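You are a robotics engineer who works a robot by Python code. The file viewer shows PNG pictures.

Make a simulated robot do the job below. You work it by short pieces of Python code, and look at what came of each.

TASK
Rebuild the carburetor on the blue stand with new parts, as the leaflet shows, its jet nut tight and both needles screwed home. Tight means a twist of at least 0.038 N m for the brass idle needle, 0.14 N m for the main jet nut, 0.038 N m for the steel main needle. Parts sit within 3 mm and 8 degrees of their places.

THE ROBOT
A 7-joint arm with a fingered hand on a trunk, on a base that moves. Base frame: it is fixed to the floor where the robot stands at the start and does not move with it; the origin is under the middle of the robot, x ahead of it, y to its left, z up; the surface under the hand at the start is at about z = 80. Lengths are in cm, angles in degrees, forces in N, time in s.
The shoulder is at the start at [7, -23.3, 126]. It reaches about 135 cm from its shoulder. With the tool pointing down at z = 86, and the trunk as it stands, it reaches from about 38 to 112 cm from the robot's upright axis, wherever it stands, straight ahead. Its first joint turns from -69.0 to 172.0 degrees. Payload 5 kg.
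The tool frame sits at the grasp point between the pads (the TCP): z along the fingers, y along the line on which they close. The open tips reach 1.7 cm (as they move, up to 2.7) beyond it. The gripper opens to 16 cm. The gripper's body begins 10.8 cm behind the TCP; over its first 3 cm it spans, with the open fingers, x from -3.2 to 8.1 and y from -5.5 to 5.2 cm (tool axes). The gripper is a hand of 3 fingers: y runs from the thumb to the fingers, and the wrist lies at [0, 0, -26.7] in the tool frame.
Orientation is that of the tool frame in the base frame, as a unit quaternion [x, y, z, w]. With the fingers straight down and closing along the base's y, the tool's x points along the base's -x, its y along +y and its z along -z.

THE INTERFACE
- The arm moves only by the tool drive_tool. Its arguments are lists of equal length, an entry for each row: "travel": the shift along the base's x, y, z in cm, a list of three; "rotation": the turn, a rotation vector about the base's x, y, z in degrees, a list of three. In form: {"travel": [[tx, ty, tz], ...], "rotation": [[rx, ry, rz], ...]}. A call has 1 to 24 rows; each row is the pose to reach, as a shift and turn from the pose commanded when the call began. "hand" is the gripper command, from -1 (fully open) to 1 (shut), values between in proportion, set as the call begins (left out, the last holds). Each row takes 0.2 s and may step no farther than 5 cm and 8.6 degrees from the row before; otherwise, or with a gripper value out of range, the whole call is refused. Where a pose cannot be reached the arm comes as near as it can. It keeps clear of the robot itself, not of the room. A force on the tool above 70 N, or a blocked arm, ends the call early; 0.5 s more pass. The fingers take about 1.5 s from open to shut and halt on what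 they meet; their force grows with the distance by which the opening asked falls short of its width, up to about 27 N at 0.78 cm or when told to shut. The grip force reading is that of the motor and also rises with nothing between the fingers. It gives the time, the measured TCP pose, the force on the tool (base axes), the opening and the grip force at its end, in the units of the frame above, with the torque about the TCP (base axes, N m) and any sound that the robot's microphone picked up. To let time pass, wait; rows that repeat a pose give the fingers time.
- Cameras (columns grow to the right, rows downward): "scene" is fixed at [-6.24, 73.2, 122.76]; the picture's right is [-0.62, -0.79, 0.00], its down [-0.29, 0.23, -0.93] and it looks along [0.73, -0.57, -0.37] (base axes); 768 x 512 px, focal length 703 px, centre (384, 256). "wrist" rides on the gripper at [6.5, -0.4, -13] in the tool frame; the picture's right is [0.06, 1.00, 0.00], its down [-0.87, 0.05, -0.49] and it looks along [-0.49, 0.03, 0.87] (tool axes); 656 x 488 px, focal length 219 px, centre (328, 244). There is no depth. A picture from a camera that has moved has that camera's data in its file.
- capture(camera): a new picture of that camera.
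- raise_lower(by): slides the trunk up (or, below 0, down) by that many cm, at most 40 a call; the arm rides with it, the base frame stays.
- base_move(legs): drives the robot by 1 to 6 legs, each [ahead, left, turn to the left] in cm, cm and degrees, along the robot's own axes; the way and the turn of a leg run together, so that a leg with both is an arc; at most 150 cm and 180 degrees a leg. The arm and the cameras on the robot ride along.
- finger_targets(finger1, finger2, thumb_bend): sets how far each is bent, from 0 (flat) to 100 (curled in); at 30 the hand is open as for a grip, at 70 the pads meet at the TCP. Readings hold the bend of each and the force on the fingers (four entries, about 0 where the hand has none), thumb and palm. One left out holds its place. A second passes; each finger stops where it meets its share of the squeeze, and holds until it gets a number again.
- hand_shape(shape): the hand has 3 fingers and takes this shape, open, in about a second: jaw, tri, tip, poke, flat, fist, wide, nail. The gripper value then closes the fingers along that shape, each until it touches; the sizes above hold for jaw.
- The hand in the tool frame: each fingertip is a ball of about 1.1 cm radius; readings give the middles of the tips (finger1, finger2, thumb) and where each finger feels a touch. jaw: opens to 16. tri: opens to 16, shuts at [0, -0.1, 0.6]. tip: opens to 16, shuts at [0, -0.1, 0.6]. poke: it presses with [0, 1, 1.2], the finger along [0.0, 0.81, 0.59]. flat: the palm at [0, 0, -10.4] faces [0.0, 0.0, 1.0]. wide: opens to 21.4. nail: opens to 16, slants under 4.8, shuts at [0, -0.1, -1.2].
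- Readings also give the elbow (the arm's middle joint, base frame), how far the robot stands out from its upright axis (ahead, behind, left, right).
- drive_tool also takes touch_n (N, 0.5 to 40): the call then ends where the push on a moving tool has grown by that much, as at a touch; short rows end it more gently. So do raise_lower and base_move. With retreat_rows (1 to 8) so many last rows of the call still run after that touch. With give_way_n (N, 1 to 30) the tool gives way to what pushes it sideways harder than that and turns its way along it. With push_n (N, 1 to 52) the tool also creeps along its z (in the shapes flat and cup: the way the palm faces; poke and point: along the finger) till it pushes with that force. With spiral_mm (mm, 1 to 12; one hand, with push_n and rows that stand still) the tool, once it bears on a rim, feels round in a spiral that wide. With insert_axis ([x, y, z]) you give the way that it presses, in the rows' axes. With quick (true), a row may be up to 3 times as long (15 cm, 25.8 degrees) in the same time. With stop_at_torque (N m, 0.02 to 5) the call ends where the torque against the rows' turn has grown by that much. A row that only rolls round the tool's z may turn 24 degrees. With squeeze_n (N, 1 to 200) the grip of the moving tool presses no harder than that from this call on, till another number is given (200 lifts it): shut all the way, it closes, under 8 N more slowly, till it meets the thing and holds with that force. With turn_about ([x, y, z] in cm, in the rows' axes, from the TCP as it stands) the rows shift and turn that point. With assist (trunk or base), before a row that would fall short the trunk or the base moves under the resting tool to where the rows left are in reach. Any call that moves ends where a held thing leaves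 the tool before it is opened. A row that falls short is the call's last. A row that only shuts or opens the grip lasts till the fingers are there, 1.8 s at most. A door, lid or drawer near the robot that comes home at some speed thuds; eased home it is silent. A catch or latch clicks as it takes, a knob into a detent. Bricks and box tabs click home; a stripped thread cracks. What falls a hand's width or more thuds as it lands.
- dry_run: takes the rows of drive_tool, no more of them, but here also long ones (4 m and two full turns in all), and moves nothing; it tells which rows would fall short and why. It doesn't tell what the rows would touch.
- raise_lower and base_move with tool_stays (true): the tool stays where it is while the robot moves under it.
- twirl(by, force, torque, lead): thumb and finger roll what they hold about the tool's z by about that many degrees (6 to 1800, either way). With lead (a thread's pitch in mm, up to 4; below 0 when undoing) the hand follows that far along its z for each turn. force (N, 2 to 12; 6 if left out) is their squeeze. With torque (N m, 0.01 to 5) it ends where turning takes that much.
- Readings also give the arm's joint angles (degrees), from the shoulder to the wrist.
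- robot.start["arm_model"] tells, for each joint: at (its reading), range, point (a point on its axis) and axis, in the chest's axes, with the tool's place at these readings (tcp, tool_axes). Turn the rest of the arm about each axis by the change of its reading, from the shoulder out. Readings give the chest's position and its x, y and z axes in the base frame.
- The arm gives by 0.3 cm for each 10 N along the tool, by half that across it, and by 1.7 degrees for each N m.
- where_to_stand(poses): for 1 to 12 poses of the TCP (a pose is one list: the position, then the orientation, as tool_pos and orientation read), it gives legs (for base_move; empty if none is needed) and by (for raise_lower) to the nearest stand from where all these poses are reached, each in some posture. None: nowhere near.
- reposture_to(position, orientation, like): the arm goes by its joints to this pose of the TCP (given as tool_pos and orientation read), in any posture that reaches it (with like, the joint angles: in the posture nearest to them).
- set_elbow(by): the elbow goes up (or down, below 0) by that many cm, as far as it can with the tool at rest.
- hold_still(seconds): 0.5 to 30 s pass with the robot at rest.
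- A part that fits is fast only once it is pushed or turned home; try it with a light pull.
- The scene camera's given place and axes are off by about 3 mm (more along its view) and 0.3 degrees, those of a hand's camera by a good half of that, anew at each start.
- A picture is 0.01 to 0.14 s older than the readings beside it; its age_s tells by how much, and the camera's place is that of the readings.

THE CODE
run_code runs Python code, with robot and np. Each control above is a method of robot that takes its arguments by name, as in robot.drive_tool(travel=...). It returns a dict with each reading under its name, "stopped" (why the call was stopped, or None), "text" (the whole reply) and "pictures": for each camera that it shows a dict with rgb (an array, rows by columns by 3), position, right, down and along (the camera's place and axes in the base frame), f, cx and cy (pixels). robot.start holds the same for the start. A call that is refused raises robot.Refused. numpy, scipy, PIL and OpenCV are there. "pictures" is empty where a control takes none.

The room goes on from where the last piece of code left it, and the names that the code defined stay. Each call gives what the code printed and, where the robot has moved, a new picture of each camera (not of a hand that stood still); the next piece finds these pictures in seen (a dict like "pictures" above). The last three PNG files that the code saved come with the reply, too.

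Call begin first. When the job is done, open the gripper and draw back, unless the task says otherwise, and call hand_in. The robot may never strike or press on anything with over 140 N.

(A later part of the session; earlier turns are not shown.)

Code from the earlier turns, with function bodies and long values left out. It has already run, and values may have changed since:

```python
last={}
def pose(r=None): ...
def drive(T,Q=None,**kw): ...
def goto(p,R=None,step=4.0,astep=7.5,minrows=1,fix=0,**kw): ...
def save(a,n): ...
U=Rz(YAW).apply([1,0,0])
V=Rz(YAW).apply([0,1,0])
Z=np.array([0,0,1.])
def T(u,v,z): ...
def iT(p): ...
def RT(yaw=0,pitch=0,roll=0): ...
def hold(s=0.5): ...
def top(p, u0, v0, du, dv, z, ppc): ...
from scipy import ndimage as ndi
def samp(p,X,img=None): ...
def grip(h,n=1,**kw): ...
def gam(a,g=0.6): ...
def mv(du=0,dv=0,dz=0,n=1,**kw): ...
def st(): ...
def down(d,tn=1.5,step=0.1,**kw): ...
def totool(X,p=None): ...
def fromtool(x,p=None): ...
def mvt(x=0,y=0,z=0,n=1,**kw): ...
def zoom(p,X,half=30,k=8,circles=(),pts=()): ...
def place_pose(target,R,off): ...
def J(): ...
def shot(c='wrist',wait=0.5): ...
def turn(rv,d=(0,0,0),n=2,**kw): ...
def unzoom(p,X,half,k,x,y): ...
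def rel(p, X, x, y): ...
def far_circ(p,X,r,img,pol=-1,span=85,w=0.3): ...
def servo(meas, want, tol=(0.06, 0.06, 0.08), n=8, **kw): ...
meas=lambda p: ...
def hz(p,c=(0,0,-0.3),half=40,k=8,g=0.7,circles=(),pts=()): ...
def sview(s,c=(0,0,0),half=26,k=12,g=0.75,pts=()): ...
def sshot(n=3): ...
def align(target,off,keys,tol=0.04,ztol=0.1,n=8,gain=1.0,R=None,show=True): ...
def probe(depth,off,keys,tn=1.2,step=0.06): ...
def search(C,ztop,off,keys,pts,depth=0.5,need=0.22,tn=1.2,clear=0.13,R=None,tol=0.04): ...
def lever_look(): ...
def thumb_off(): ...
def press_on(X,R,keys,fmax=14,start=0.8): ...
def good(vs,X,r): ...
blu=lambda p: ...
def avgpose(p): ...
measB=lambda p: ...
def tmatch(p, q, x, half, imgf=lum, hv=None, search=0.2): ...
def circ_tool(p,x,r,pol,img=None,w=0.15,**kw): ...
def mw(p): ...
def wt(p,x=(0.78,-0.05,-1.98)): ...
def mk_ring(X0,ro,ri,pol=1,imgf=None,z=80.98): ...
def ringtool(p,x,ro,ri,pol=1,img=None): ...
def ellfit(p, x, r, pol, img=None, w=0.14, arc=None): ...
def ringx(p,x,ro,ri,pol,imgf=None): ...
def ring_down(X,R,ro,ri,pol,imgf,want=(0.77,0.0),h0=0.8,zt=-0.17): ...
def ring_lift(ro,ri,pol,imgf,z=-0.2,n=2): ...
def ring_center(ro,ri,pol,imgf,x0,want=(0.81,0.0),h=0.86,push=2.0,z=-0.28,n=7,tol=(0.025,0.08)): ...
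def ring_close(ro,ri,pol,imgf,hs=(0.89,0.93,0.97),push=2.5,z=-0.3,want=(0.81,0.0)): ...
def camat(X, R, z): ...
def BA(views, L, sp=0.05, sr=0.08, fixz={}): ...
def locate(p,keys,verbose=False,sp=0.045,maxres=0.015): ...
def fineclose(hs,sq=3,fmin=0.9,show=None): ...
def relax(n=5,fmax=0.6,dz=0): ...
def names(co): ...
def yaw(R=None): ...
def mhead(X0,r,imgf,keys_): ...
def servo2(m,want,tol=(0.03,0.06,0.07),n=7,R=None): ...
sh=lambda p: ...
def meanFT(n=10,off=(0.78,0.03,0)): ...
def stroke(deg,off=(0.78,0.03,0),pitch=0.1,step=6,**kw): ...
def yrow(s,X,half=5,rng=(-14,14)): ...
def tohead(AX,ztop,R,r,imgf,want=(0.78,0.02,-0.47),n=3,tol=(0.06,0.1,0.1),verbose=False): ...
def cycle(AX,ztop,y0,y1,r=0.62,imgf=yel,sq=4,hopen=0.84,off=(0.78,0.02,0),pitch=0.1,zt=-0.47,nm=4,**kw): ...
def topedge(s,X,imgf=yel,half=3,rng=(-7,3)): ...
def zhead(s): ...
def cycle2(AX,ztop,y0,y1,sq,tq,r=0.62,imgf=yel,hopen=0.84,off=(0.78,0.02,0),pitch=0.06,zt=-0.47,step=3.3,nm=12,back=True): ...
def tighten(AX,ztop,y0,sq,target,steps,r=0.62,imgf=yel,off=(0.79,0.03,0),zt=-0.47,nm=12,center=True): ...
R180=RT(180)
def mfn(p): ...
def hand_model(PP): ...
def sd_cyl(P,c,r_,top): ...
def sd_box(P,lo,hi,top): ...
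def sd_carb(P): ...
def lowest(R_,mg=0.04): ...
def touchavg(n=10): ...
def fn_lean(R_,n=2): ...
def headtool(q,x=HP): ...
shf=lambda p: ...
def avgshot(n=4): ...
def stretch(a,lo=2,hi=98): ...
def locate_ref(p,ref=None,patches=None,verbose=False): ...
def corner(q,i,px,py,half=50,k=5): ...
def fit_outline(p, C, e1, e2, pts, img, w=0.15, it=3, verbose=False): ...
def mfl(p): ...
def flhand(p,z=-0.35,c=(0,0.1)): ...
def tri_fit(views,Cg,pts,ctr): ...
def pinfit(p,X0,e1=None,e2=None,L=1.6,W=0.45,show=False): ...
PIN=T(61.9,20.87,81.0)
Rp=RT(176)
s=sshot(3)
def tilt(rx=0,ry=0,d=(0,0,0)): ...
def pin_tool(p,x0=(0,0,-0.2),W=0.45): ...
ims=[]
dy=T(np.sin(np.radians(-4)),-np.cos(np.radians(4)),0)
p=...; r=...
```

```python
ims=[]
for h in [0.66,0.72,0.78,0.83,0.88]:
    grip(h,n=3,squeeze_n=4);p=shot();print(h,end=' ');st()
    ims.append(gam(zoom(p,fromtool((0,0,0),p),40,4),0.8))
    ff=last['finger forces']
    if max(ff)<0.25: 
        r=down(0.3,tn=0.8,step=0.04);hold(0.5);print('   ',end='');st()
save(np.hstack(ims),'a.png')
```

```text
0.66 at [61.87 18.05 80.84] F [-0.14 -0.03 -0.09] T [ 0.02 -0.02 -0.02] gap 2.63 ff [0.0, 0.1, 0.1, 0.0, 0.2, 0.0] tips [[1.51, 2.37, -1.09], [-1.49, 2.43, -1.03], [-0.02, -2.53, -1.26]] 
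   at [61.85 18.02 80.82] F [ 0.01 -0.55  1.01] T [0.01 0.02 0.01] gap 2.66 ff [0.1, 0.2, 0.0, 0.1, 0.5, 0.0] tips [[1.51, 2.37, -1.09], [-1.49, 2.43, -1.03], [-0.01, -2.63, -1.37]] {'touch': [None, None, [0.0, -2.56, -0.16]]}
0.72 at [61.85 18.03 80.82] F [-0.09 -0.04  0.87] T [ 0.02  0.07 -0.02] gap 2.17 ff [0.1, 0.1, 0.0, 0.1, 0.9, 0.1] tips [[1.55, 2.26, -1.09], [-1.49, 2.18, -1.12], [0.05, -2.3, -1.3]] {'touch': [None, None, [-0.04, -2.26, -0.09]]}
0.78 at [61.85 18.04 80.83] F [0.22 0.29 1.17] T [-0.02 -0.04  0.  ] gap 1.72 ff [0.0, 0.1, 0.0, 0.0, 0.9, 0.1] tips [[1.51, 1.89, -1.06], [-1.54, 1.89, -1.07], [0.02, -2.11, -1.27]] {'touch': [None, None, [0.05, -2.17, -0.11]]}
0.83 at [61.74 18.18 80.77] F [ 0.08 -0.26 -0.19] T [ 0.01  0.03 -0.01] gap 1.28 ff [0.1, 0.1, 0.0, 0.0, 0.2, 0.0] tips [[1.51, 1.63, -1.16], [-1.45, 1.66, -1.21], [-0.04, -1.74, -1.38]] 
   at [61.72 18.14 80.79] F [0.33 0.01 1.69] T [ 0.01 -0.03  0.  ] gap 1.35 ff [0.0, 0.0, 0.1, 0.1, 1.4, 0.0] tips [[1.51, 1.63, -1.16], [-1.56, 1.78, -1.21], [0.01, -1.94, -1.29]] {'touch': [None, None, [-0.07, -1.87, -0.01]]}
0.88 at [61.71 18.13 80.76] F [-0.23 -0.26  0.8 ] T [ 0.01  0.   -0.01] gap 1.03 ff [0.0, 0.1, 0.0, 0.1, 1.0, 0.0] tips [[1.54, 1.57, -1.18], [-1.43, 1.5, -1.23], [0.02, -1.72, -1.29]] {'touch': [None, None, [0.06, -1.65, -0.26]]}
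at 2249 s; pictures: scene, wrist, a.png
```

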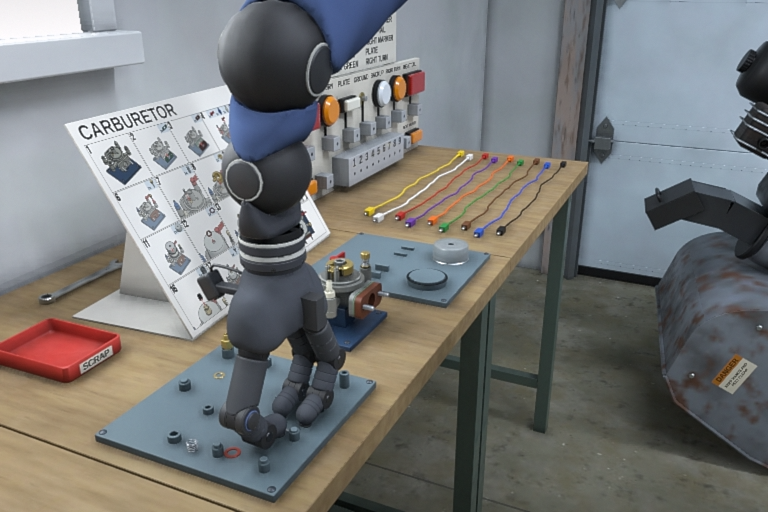

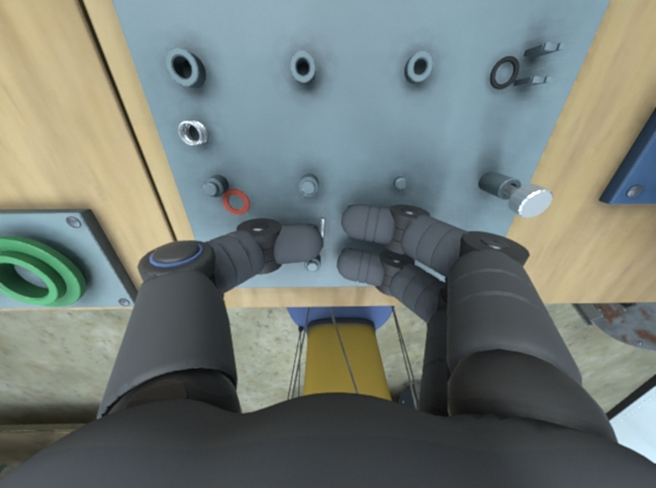

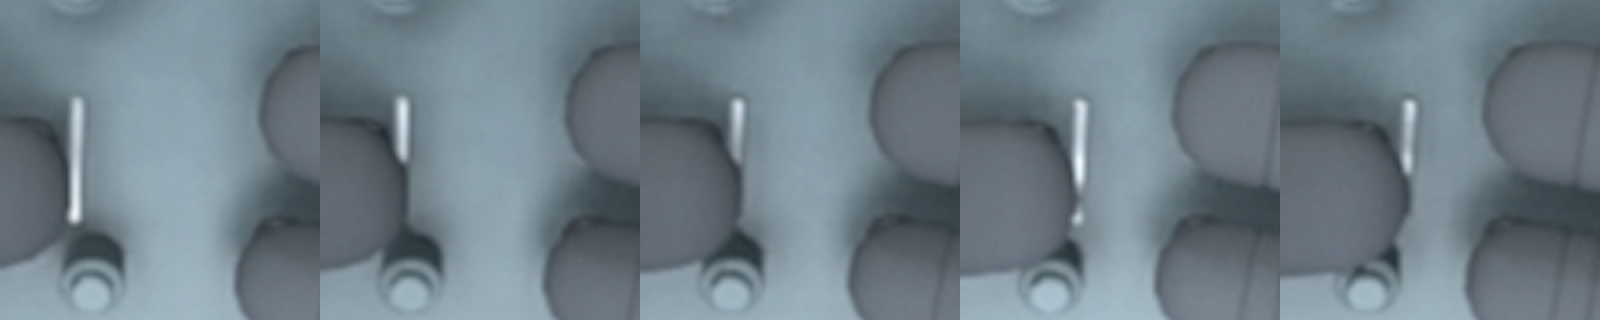

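```python
mv(0,0.25,0.45,n=3);grip(0.8,n=2);
p=avgpose(avgshot(3));print(pin_tool(p,(0,0,0.25),0.8))
X,an,L_=pinfit(p,T(61.8,18.7,81.0),W=0.7);print(iT(X),an,L_)
save(hz(p,(0,0,0.2),40,10),'a.png')
```

```text
(array([-0.04, -0.26,  0.25]), np.float64(-0.2), np.float64(2.08), array([61.6 , 18.68, 80.94]))
[61.64 18.68 81.  ] -3.5954857708279486 2.080000000000002
at 2251 s; pictures: scene, wrist, a.png
```

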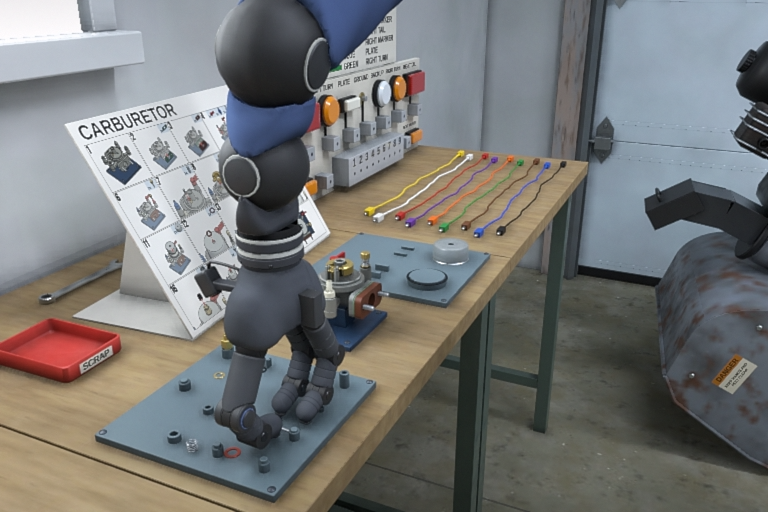

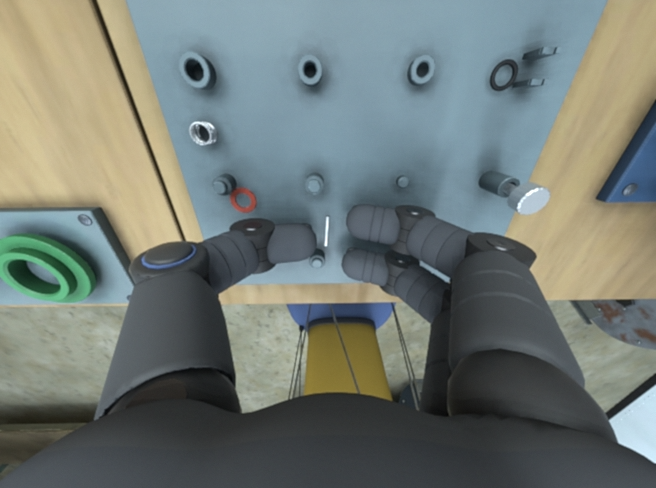

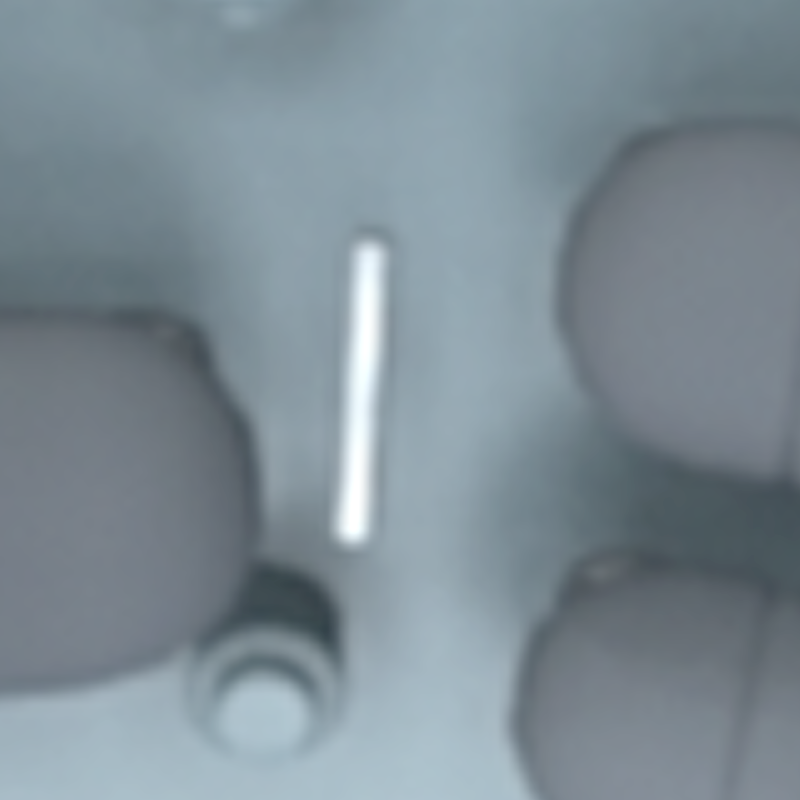

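```python
PIN=T(61.64,18.68,81.0);Rp=RT(176.4)
grip(0.84,n=2)
def mp(p):
    q=avgpose(p);X,an,L_=pinfit(q,PIN,W=0.4);return X,q
q,e=servo2(mp,[0.0,-0.4,0.1],tol=(0.04,0.08,0.1),n=6,R=Rp)
r=down(0.8,tn=1.3,step=0.05);p=avgshot(2);st();print(pin_tool(p,(0,-0.4,-0.27)), iT(pose()[1].apply([0,0,1]))*57.3)
save(hz(p,(0,0,-0.2),40,10),'a.png')
```

```text
e [-0.04  0.14  0.09]
  e [-0.01 -0.01  0.13]
  e [ 0.07 -0.04 -0.17]
  e [ 0.01 -0.03 -0.01]
at [61.73 18.24 80.8 ] F [0.09 0.36 0.86] T [-0.   -0.02  0.02] gap 1.17 ff [0.0, 0.0, 0.0, 0.0, 0.5, 0.0] tips [[1.46, 1.72, -1.07], [-1.5, 1.73, -1.1], [0.11, -1.95, -1.31]] {'touch': [None, None, [0.01, -1.87, -0.13]]}
(array([ 0.02, -0.37, -0.27]), np.float64(0.5), np.float64(2.04), array([61.79, 18.71, 81.16])) [ -0.06  -0.22 -57.3 ]
at 2258 s; pictures: scene, wrist, a.png
```

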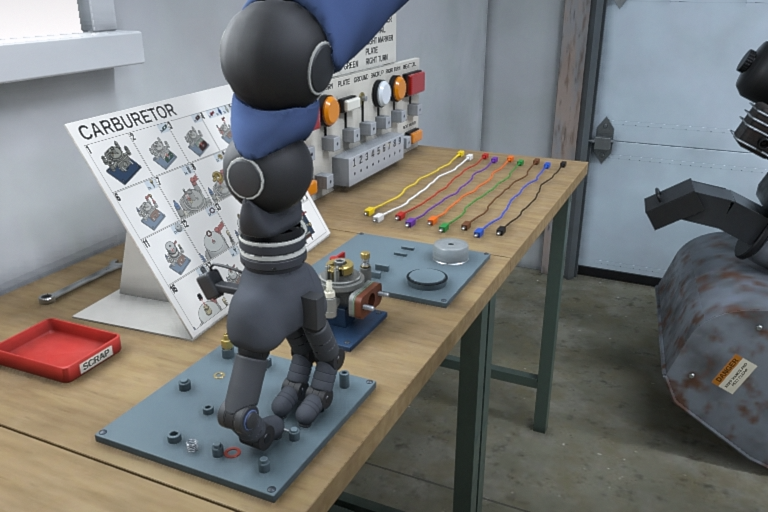

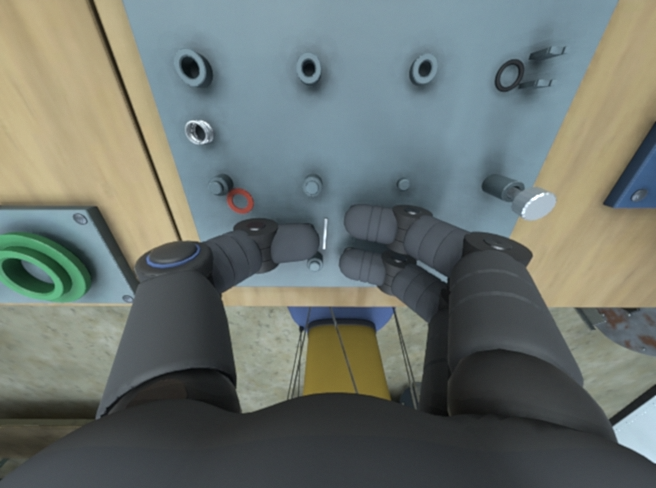

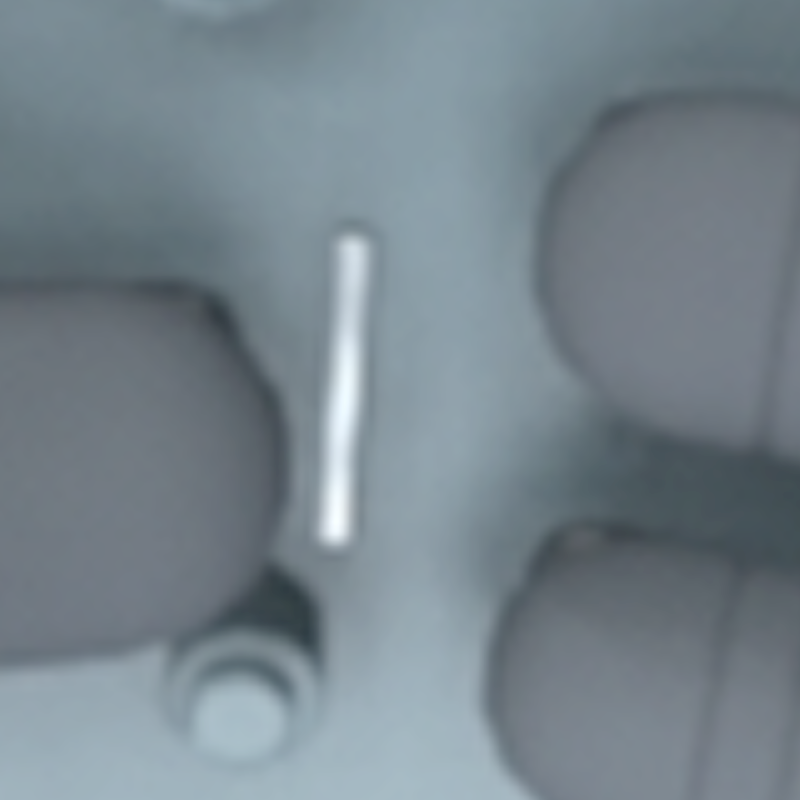

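```python
ims=[]
for h in [0.885,0.925,0.965]:
    grip(h,n=3,squeeze_n=4);p=shot();print(h,end=' ');st()
    ims.append(hz(p,(0,0,-0.2),30,6))
    if max(last['finger forces'])<0.25: 
        r=down(0.3,tn=0.8,step=0.04);hold(0.5);print('   ',end='');st()
grip(1.0,n=3,squeeze_n=4);hold(1.5);p=shot();st();ims.append(hz(p,(0,0,-0.2),30,6))
save(np.hstack(ims),'a.png')
```

```text
0.885 at [61.73 18.24 80.79] F [ 0.41 -0.06 -0.16] T [0. 0. 0.] gap 0.9 ff [0.0, 0.0, 0.0, 0.0, 0.1, 0.1] tips [[1.47, 1.47, -1.18], [-1.43, 1.42, -1.24], [-0.05, -1.6, -1.36]] 
   at [61.69 18.19 80.68] F [-0.3  -0.21  0.83] T [ 0.04 -0.01  0.01] gap 0.93 ff [0.2, 0.0, 0.1, 0.0, 0.3, 0.1] tips [[1.47, 1.47, -1.18], [-1.43, 1.42, -1.24], [-0.02, -1.71, -1.34]] {'touch': [None, None, [0.01, -1.7, -0.08]]}
0.925 at [61.69 18.2  80.68] F [0.11 0.44 0.91] T [-0.02  0.02 -0.01] gap 0.61 ff [0.4, 0.1, 0.1, 0.0, 0.0, 0.0] tips [[1.43, 1.3, -1.19], [-1.52, 1.37, -1.21], [0.02, -1.52, -1.3]] {'touch': [[1.51, 1.28, -0.05], None, None]}
0.965 at [61.69 18.2  80.68] F [-0.11  0.24  0.76] T [0.   0.01 0.01] gap 0.0 ff [1.4, 1.0, 0.0, 0.1, 2.6, 0.0] tips [[1.48, 0.94, -1.15], [-1.49, 0.87, -1.15], [0.02, -1.04, -1.31]] {'touch': [[0.95, -0.01, -0.2], [-0.92, 0.14, -0.17], [0.14, -0.24, -0.28]]}
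at [61.69 18.2  80.68] F [-0.15  0.33  0.58] T [0.03 0.01 0.  ] gap 0.0 ff [1.4, 0.9, 0.0, 0.0, 2.7, 0.0] tips [[1.48, 0.94, -1.15], [-1.49, 0.87, -1.15], [-0.01, -0.95, -1.35]] {'touch': [[1.03, 0.08, -0.27], [-0.94, 0.1, -0.18], [0.24, -0.1, -0.28]]}
at 2267 s; pictures: scene, wrist, a.png
```

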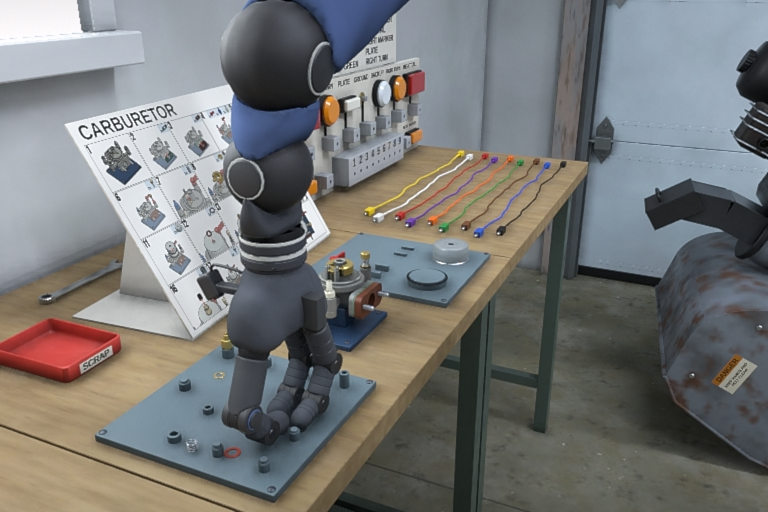

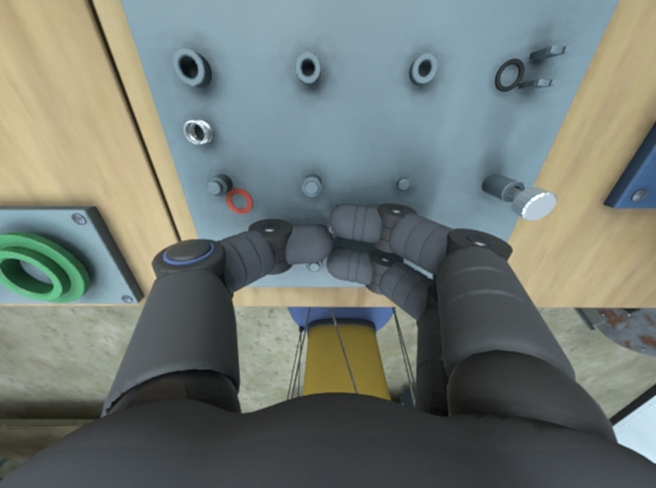

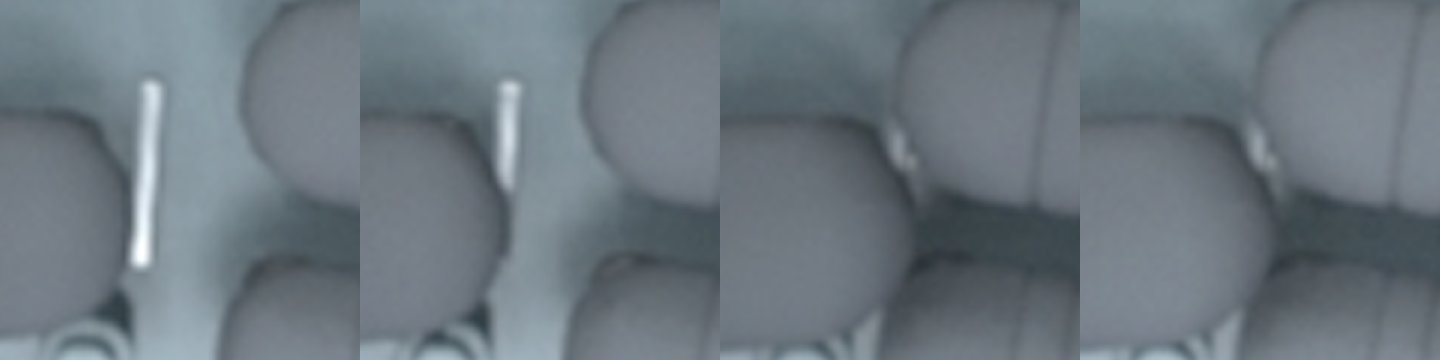

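```python
r=drive([Z*0.1*(i+1) for i in range(6)]);hold(0.5);st()
r=drive([Z*0.3*(i+1) for i in range(8)]);hold(0.5);st()
def touch3(n=12):
    A=[]
    for i in range(n):
        r=hold(0.5)
        if 'touch' in r and all(t is not None for t in r['touch']): A.append(r['touch'])
    if not A: print('no touch',last['finger forces']);return None
    A=np.array(A);print(len(A),A.mean(0).round(3).tolist(),last['finger forces']);return A.mean(0)
A=touch3(16)
p=avgshot(3);s=sshot(3)
save(hz(p,(0,0,-0.2),30,10),'a.png');save(zoom(s,fromtool((0,0,0),s),45,8),'b.png')
```

```text
at [61.78 18.24 81.38] F [ 0.15 -0.43  0.29] T [-0.    0.01 -0.04] gap 0.0 ff [0.2, 1.6, 0.0, 0.0, 1.7, 0.0] tips [[1.48, 0.94, -1.15], [-1.49, 0.91, -1.14], [-0.01, -0.95, -1.41]] {'touch': [None, [-0.93, 0.12, -0.25], [-0.71, -0.07, -0.22]]}
at [61.68 18.36 83.81] F [-0.11  0.22  0.  ] T [ 0.03 -0.01  0.06] gap 0.0 ff [0.0, 0.1, 0.0, 0.0, 0.0, 0.0] tips [[1.49, 0.59, -1.15], [-1.49, 0.69, -1.23], [0.04, -0.81, -1.33]] 
no touch [0.1, 0.0, 0.0, 0.1, 0.1, 0.0]
at 2281 s; pictures: scene, wrist, a.png, b.png
```

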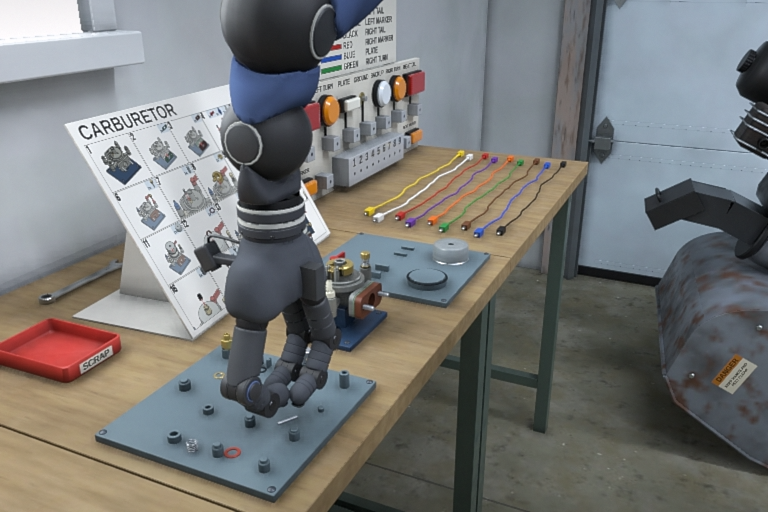

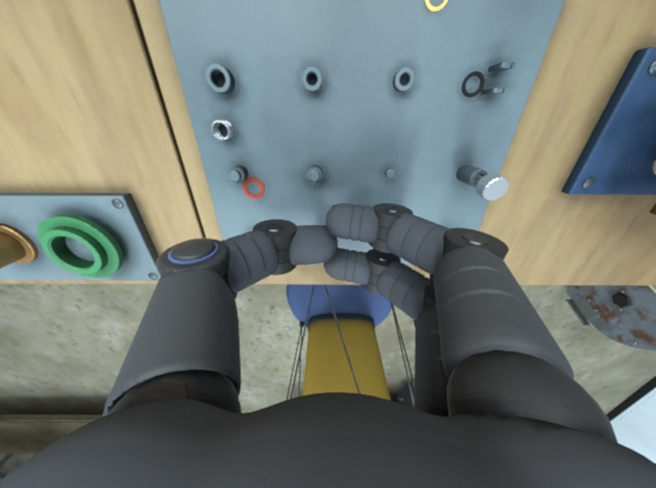

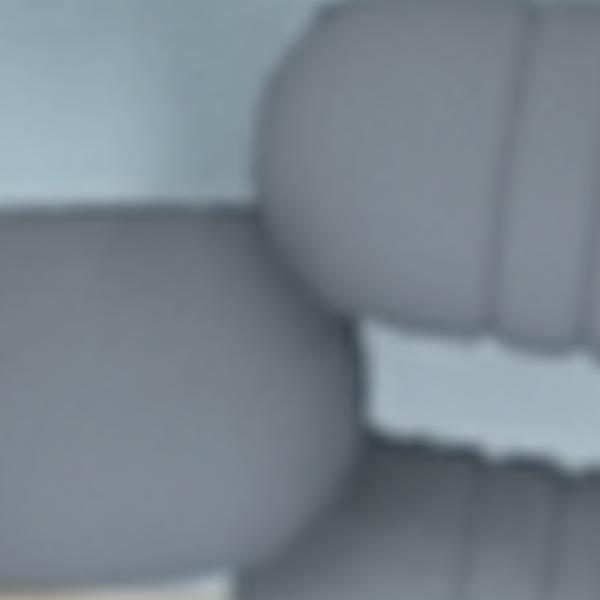

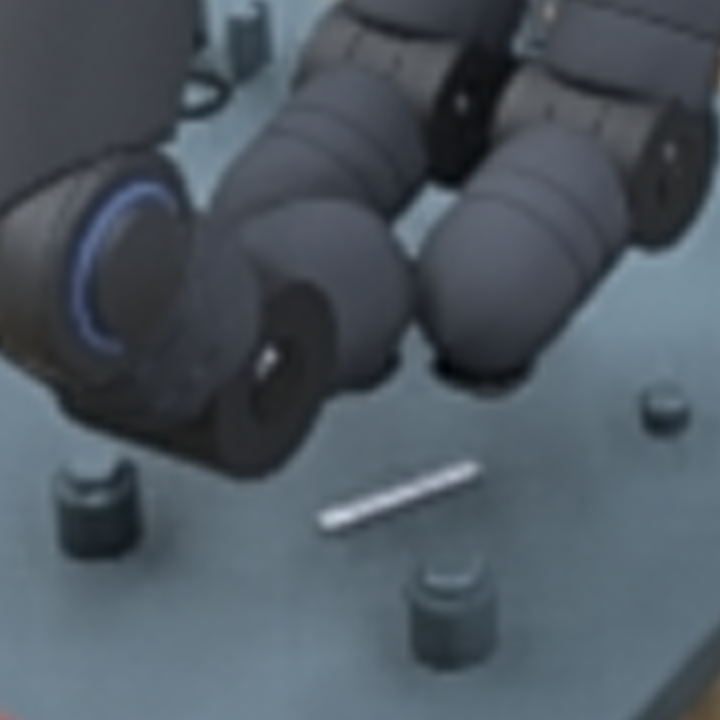

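```python
grip(0.6,n=3)
goto(T(59.5,17.5,85),R180,step=1.5);p=avgpose(avgshot(3))
def pinfind(p,X0,half=2.0):
    a=np.arange(-half,half+.001,0.04)
    G=X0+a[:,None,None]*U+a[None,:,None]*V
    I=samp(p,G,p['rgb'][...,0].astype(np.float32))
    bg=np.median(I);m=I>bg+0.5*(I.max()-bg)
    lab,n=ndi.label(m);k=np.argmax(ndi.sum(m,lab,range(1,n+1)))+1
    ij=np.argwhere(lab==k);P=a[ij];c=P.mean(0);w,vv=np.linalg.eigh(np.cov(P.T));d=vv[:,1];d=d*np.sign(d[0])
    e1=d[0]*U+d[1]*V;e2=np.cross(Z,e1)
    X,an,L_=pinfit(p,X0+c[0]*U+c[1]*V,e1,e2,W=0.35)
    return X,np.degrees(np.arctan2(d[1],d[0]))+an,L_
X,an,L_=pinfind(p,T(61.8,17.5,81.0));print(iT(X),an,L_)
save(top(p,62,17.5,12,12,80.9,60),'a.png')
```

```text
[61.94 17.25 81.  ] 58.85729034904895 2.040000000000002
at 2284 s; pictures: scene, wrist, a.png
```

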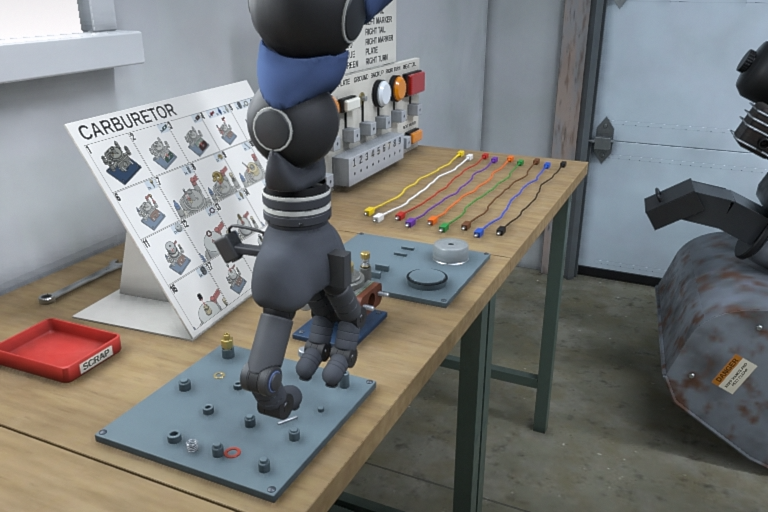

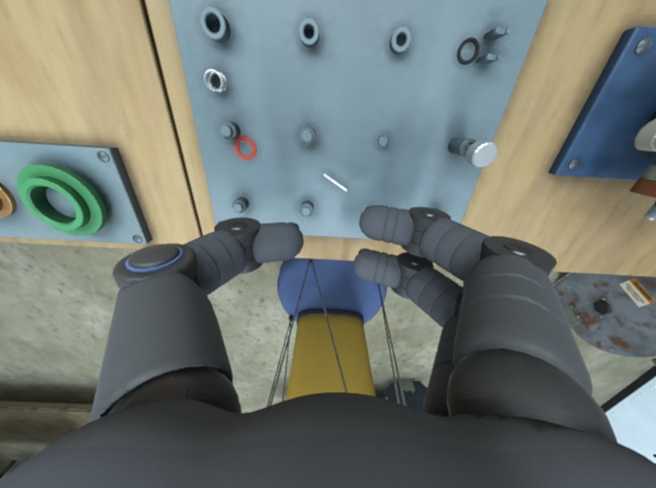

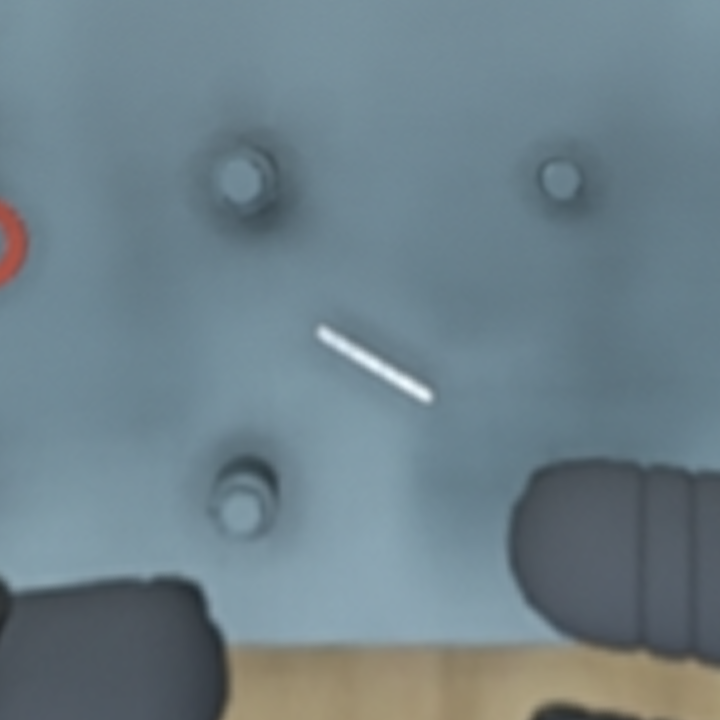

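```python
grip(0.74,n=3)
Rp=RT(186)
goto(T(62.45,17.3,82.5),Rp,step=1.2,astep=4);goto(T(62.45,17.3,81.3),Rp,step=0.4,touch_n=2)
p=avgpose(shot());print(totool(X,p))
r=down(0.9,tn=1.3,step=0.06);p=shot();st();print(totool(X,p))
ims=[hz(p,(0,0,-0.2),36,5)]
for h in [0.8,0.845,0.89,0.93]:
    grip(h,n=3,squeeze_n=3);p=shot();print(h,end=' ');st()
    ims.append(hz(p,(0,0,-0.2),36,5))
    if max(last['finger forces'])>1.6: break
    if max(last['finger forces'])<0.25: 
        r=down(0.3,tn=0.8,step=0.04);hold(0.5);print('   ',end='');st()
save(np.hstack(ims),'a.png')
```

```text
[-0.46  0.01  0.38]
at [62.39 17.28 80.76] F [-0.31 -0.47  0.76] T [0.01 0.   0.01] gap 2.16 ff [0.0, 0.1, 0.0, 0.0, 0.5, 0.0] tips [[1.49, 2.06, -1.17], [-1.52, 2.14, -1.15], [-0.06, -2.3, -1.31]] {'touch': [None, None, [-0.01, -2.25, -0.09]]}
[-0.38 -0.08 -0.23]
0.8 at [62.4  17.29 80.76] F [0.3  0.02 0.87] T [0.   0.01 0.03] gap 1.66 ff [0.1, 0.1, 0.0, 0.1, 0.4, 0.0] tips [[1.46, 1.81, -1.17], [-1.53, 1.88, -1.2], [-0.02, -2.0, -1.29]] {'touch': [None, None, [0.04, -1.94, -0.1]]}
0.845 at [62.4  17.29 80.75] F [0.22 0.24 0.12] T [ 0.02 -0.04  0.02] gap 1.38 ff [0.1, 0.0, 0.0, 0.1, 0.0, 0.0] tips [[1.59, 1.72, -1.19], [-1.48, 1.7, -1.16], [0.04, -1.82, -1.32]] 
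   at [62.38 17.24 80.77] F [-0.57  0.05  2.18] T [ 0.02  0.04 -0.02] gap 1.32 ff [0.0, 1.0, 0.0, 0.0, 1.2, 0.0] tips [[1.59, 1.72, -1.19], [-1.48, 1.7, -1.16], [-0.01, -1.81, -1.3]] {'touch': [None, [-1.47, 1.79, -0.14], [-0.01, -1.8, -0.1]]}
0.89 at [62.4  17.24 80.71] F [0.01 0.12 0.48] T [ 0.01 -0.02 -0.01] gap 0.97 ff [0.2, 0.0, 0.1, 0.0, 0.0, 0.0] tips [[1.51, 1.52, -1.1], [-1.42, 1.47, -1.27], [-0.02, -1.51, -1.41]] 
   at [62.4  17.24 80.75] F [-0.05  0.38  1.12] T [ 0.02 -0.01  0.02] gap 0.89 ff [0.1, 0.6, 0.0, 0.1, 0.7, 0.0] tips [[1.51, 1.52, -1.1], [-1.52, 1.45, -1.22], [0.0, -1.62, -1.26]] {'touch': [None, [-1.51, 1.49, -0.23], [0.08, -1.64, -0.22]]}
0.93 at [62.39 17.23 80.76] F [-0.03 -0.56  1.46] T [-0.01  0.02  0.01] gap 0.61 ff [0.0, 1.6, 0.1, 0.0, 0.2, 0.0] tips [[1.5, 1.26, -1.21], [-1.49, 1.25, -1.21], [-0.02, -1.49, -1.22]] {'touch': [None, [-1.55, 1.35, -0.12], None]}
at 2302 s; pictures: scene, wrist, a.png
```

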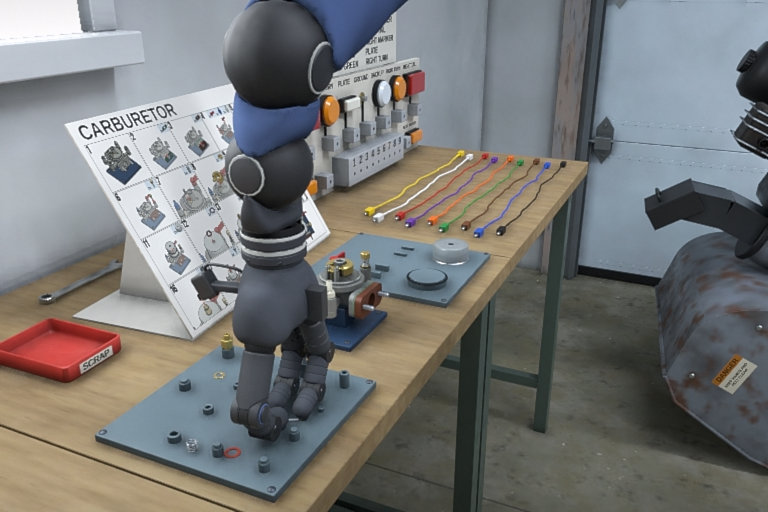

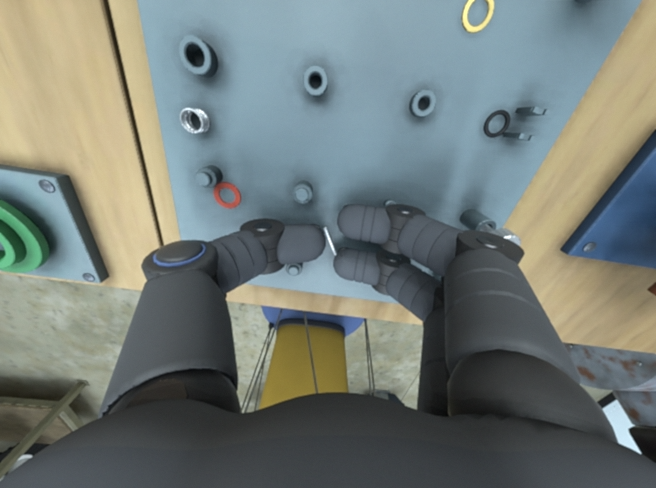

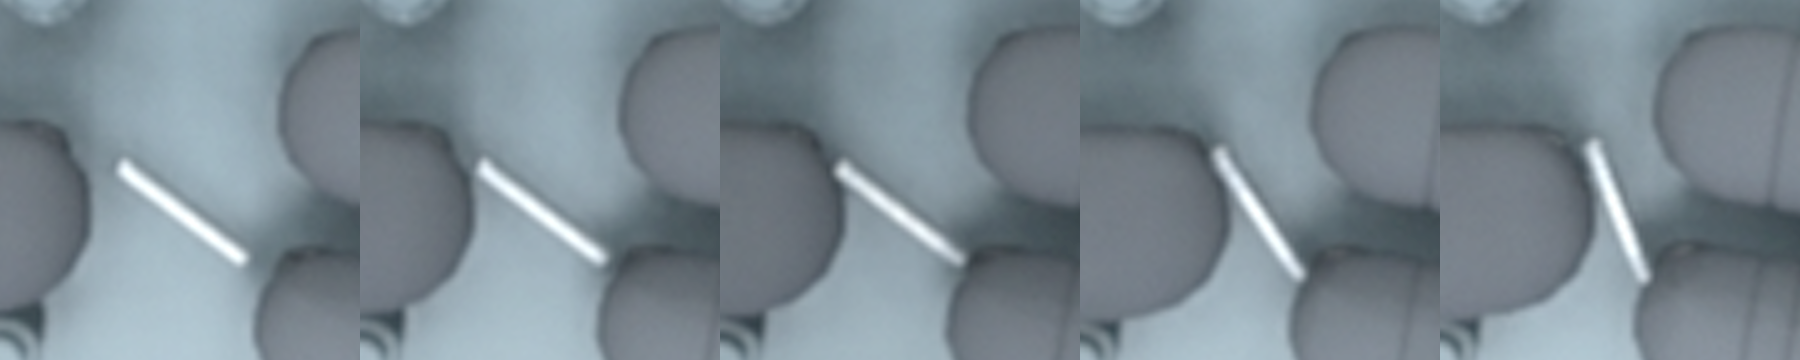

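```python
grip(0.956,n=3,squeeze_n=3);p=shot();st();ims=[hz(p,(0,0,-0.2),36,5)]
grip(0.8,n=3);mv(dz=0.5,n=2);p=avgpose(avgshot(2));ims.append(hz(p,(0,0,-0.2),36,5))
X,an,L_=pinfind(p,T(62.1,17.2,81.0),1.4);print(iT(X),an,L_,totool(X,p))
save(np.hstack(ims),'a.png')
```

```text
at [62.4  17.24 80.77] F [0.38 0.21 2.2 ] T [-0.01 -0.04 -0.02] gap 0.4 ff [0.9, 1.1, 0.0, 0.1, 0.1, 0.0] tips [[1.44, 1.2, -1.21], [-1.5, 1.18, -1.24], [-0.02, -1.44, -1.33]] {'touch': [[1.44, 1.18, -0.11], [-1.49, 1.17, -0.14], None]}
stopped: stopped in row 2: the held thing left the tool; the commanded pose is now the measured one
[61.78 17.24 81.  ] 21.66561093842584 2.0000000000000018 [-0.6  -0.05  0.01]
at 2307 s; pictures: scene, wrist, a.png
```

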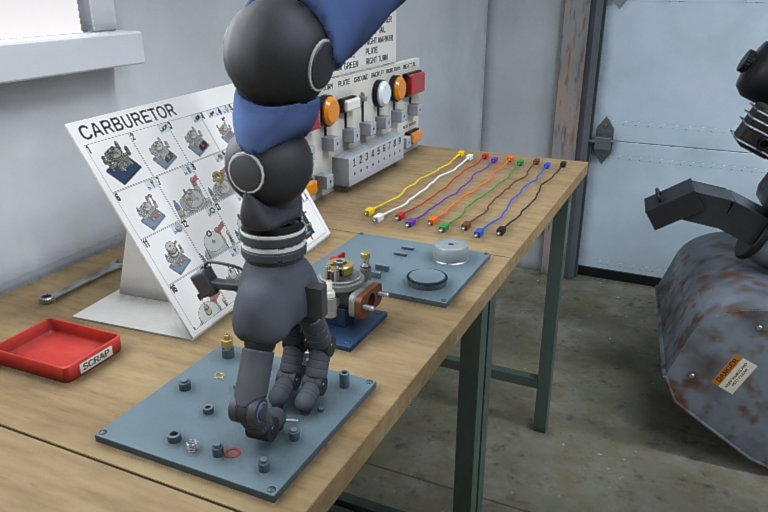

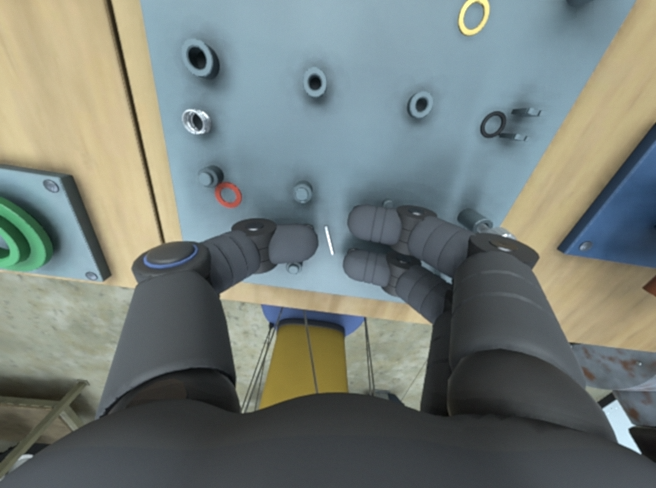

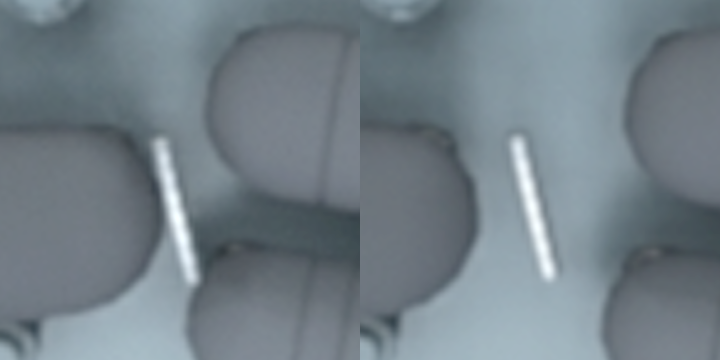

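```python
PIN=X.copy();Rp=RT(183)
grip(0.86,n=3)
def mp(p):
    q=avgpose(p);X,an,L_=pinfind(q,PIN,1.3);return X,q
q,e=servo2(lambda p:(PIN,avgpose(p)),[-0.1,0.0,0.1],tol=(0.05,0.08,0.12),n=5,R=Rp)
r=down(0.8,tn=1.3,step=0.05);p=shot();st();ims=[hz(p,(0,0,-0.2),36,5)]
for h in [0.91,0.955,1.0]:
    grip(h,n=3,squeeze_n=2.5);hold(0.7);p=shot();print(h,end=' ');st()
    ims.append(hz(p,(0,0,-0.2),36,5))
grip(0.955,n=3);hold(0.5);grip(0.86,n=3);p=avgpose(avgshot(2));ims.append(hz(p,(0,0,-0.2),36,5))
X,an,L_=pinfind(p,PIN,1.3);print(iT(X),an,L_,totool(X,p))
save(np.hstack(ims),'a.png')
```

```text
e [-0.5  -0.04 -0.09]
  e [-0.12  0.06  0.01]
  e [ 0.06 -0.01  0.01]
  e [ 0.01 -0.01 -0.01]
at [62.   17.31 80.76] F [1.11 0.68 1.  ] T [-0.03  0.04  0.02] gap 1.12 ff [0.1, 1.6, 0.0, 0.0, 0.1, 0.0] tips [[1.5, 1.62, -1.15], [-1.45, 1.67, -1.24], [0.04, -1.73, -1.37]] {'touch': [None, [-2.0, 2.74, -0.53], None]}
0.91 at [61.91 17.2  80.85] F [ 0.23 -0.02  1.06] T [-0.01 -0.02  0.04] gap 0.76 ff [0.0, 1.2, 0.0, 0.1, 0.0, 0.1] tips [[1.48, 1.37, -1.22], [-1.54, 1.47, -1.09], [-0.03, -1.44, -1.3]] {'touch': [None, [-1.97, 2.77, -0.65], None]}
0.955 at [61.9  17.21 80.82] F [0.32 0.21 0.46] T [ 0.    0.01 -0.02] gap 0.48 ff [0.0, 0.3, 0.0, 0.0, 0.0, 0.0] tips [[1.54, 1.31, -1.24], [-1.59, 1.13, -1.25], [-0.02, -1.44, -1.42]] 
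1.0 at [61.9  17.21 80.82] F [-0.02  0.25  0.38] T [0.   0.   0.01] gap 0.0 ff [0.8, 0.0, 0.0, 0.0, 0.9, 0.1] tips [[1.52, 0.85, -1.21], [-1.43, 0.7, -1.19], [0.08, -0.98, -1.27]] {'touch': [[0.9, 0.06, -0.22], None, [0.68, -0.07, -0.32]]}
[61.85 16.95 81.  ] 24.182260152539744 1.7600000000000016 [-0.01  0.27 -0.13]
at 2324 s; pictures: scene, wrist, a.png
```

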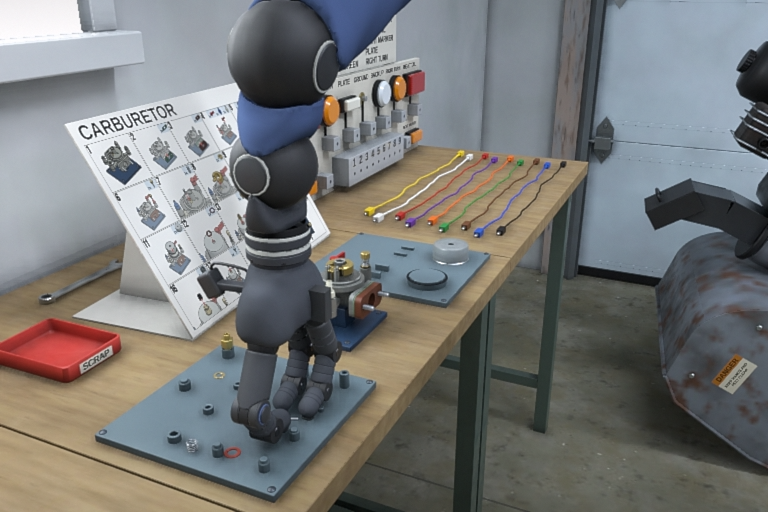

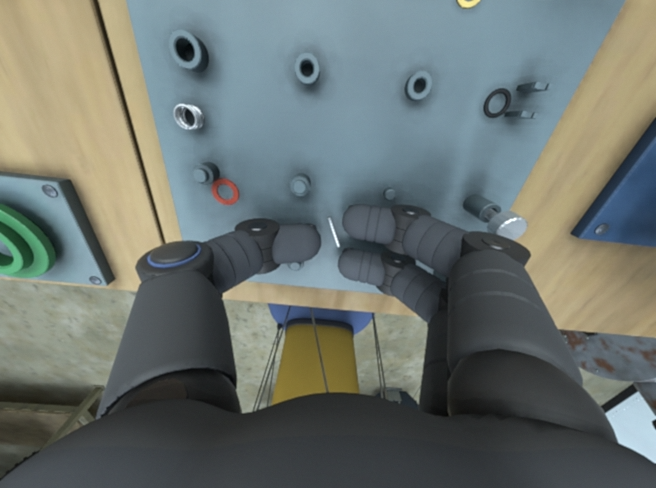

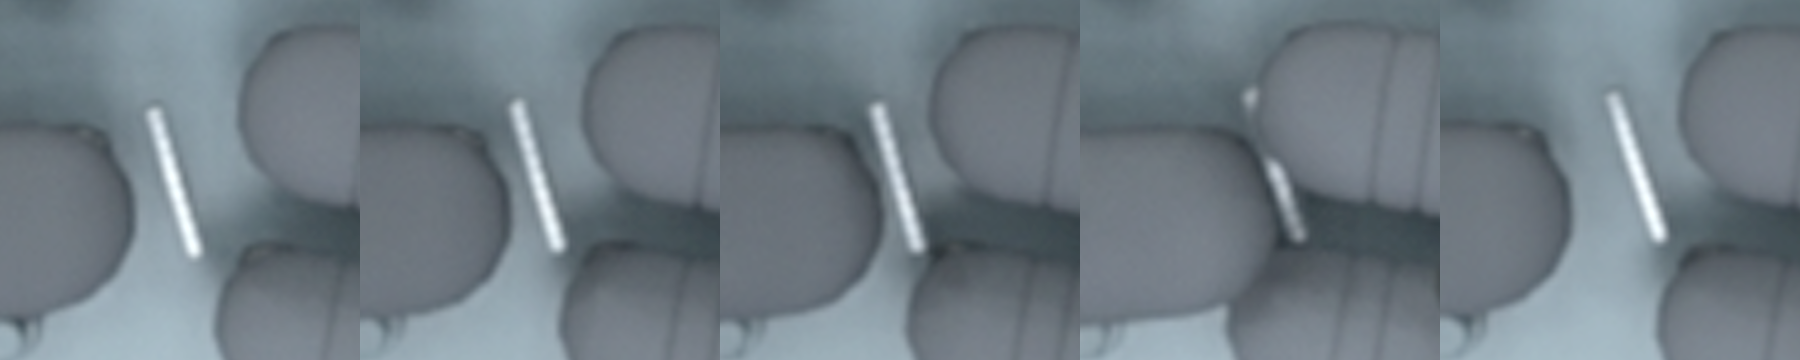

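```python
mv(dz=1.6,n=3);p=avgpose(avgshot(2));X,an,L_=pinfind(p,T(61.95,17.0,81.0),1.6);print(iT(X),an,L_)
PIN=X.copy();Rp=RT(180+an-48)
goto(place_pose(PIN+Z*1.5,Rp,[0.795,-0.04,0]),Rp,step=0.6,astep=4)
goto(place_pose(PIN+Z*0.35,Rp,[0.795,-0.04,0]),Rp,step=0.3,touch_n=1.5)
def mp(p):
    q=avgpose(p);X,an,L_=pinfind(q,PIN,1.5);print('   ',iT(X),round(an,1),round(L_,2));return (X if L_>1.9 else PIN),q
q,e=servo2(mp,[0.795,-0.04,0.1],tol=(0.05,0.06,0.12),n=6,R=Rp)
r=down(0.8,tn=1.3,step=0.05);p=shot();st();X,q=mp(p);print(totool(X,q))
save(hz(p,(0.4,0,-0.2),36,10),'a.png')
```

```text
[62.22 17.14 81.  ] 24.01004592007532 1.5600000000000014
    [62.2  17.12 81.  ] 24.2 2.0
  e [0.1  0.05 0.27]
    [62.13 17.07 81.  ] 24.3 2.0
  e [ 0.08  0.05 -0.12]
    [61.92 17.05 81.  ] 24.5 1.84
  e [ 0.09 -0.14  0.1 ]
    [62.08 17.1  81.  ] 24.4 1.92
  e [-0.15  0.05 -0.02]
    [62.17 17.06 81.  ] 24.4 1.84
  e [ 0.05 -0.01 -0.11]
at [61.49 17.39 80.85] F [-0.31  0.14  0.42] T [0.01 0.   0.  ] gap 1.14 ff [0.0, 0.0, 0.0, 0.1, 0.1, 0.1] tips [[1.44, 1.54, -1.18], [-1.57, 1.65, -1.22], [0.05, -1.78, -1.29]] 
    [62.05 17.05 81.  ] 24.2 1.72
[ 0.81 -0.07 -0.19]
at 2336 s; pictures: scene, wrist, a.png
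```

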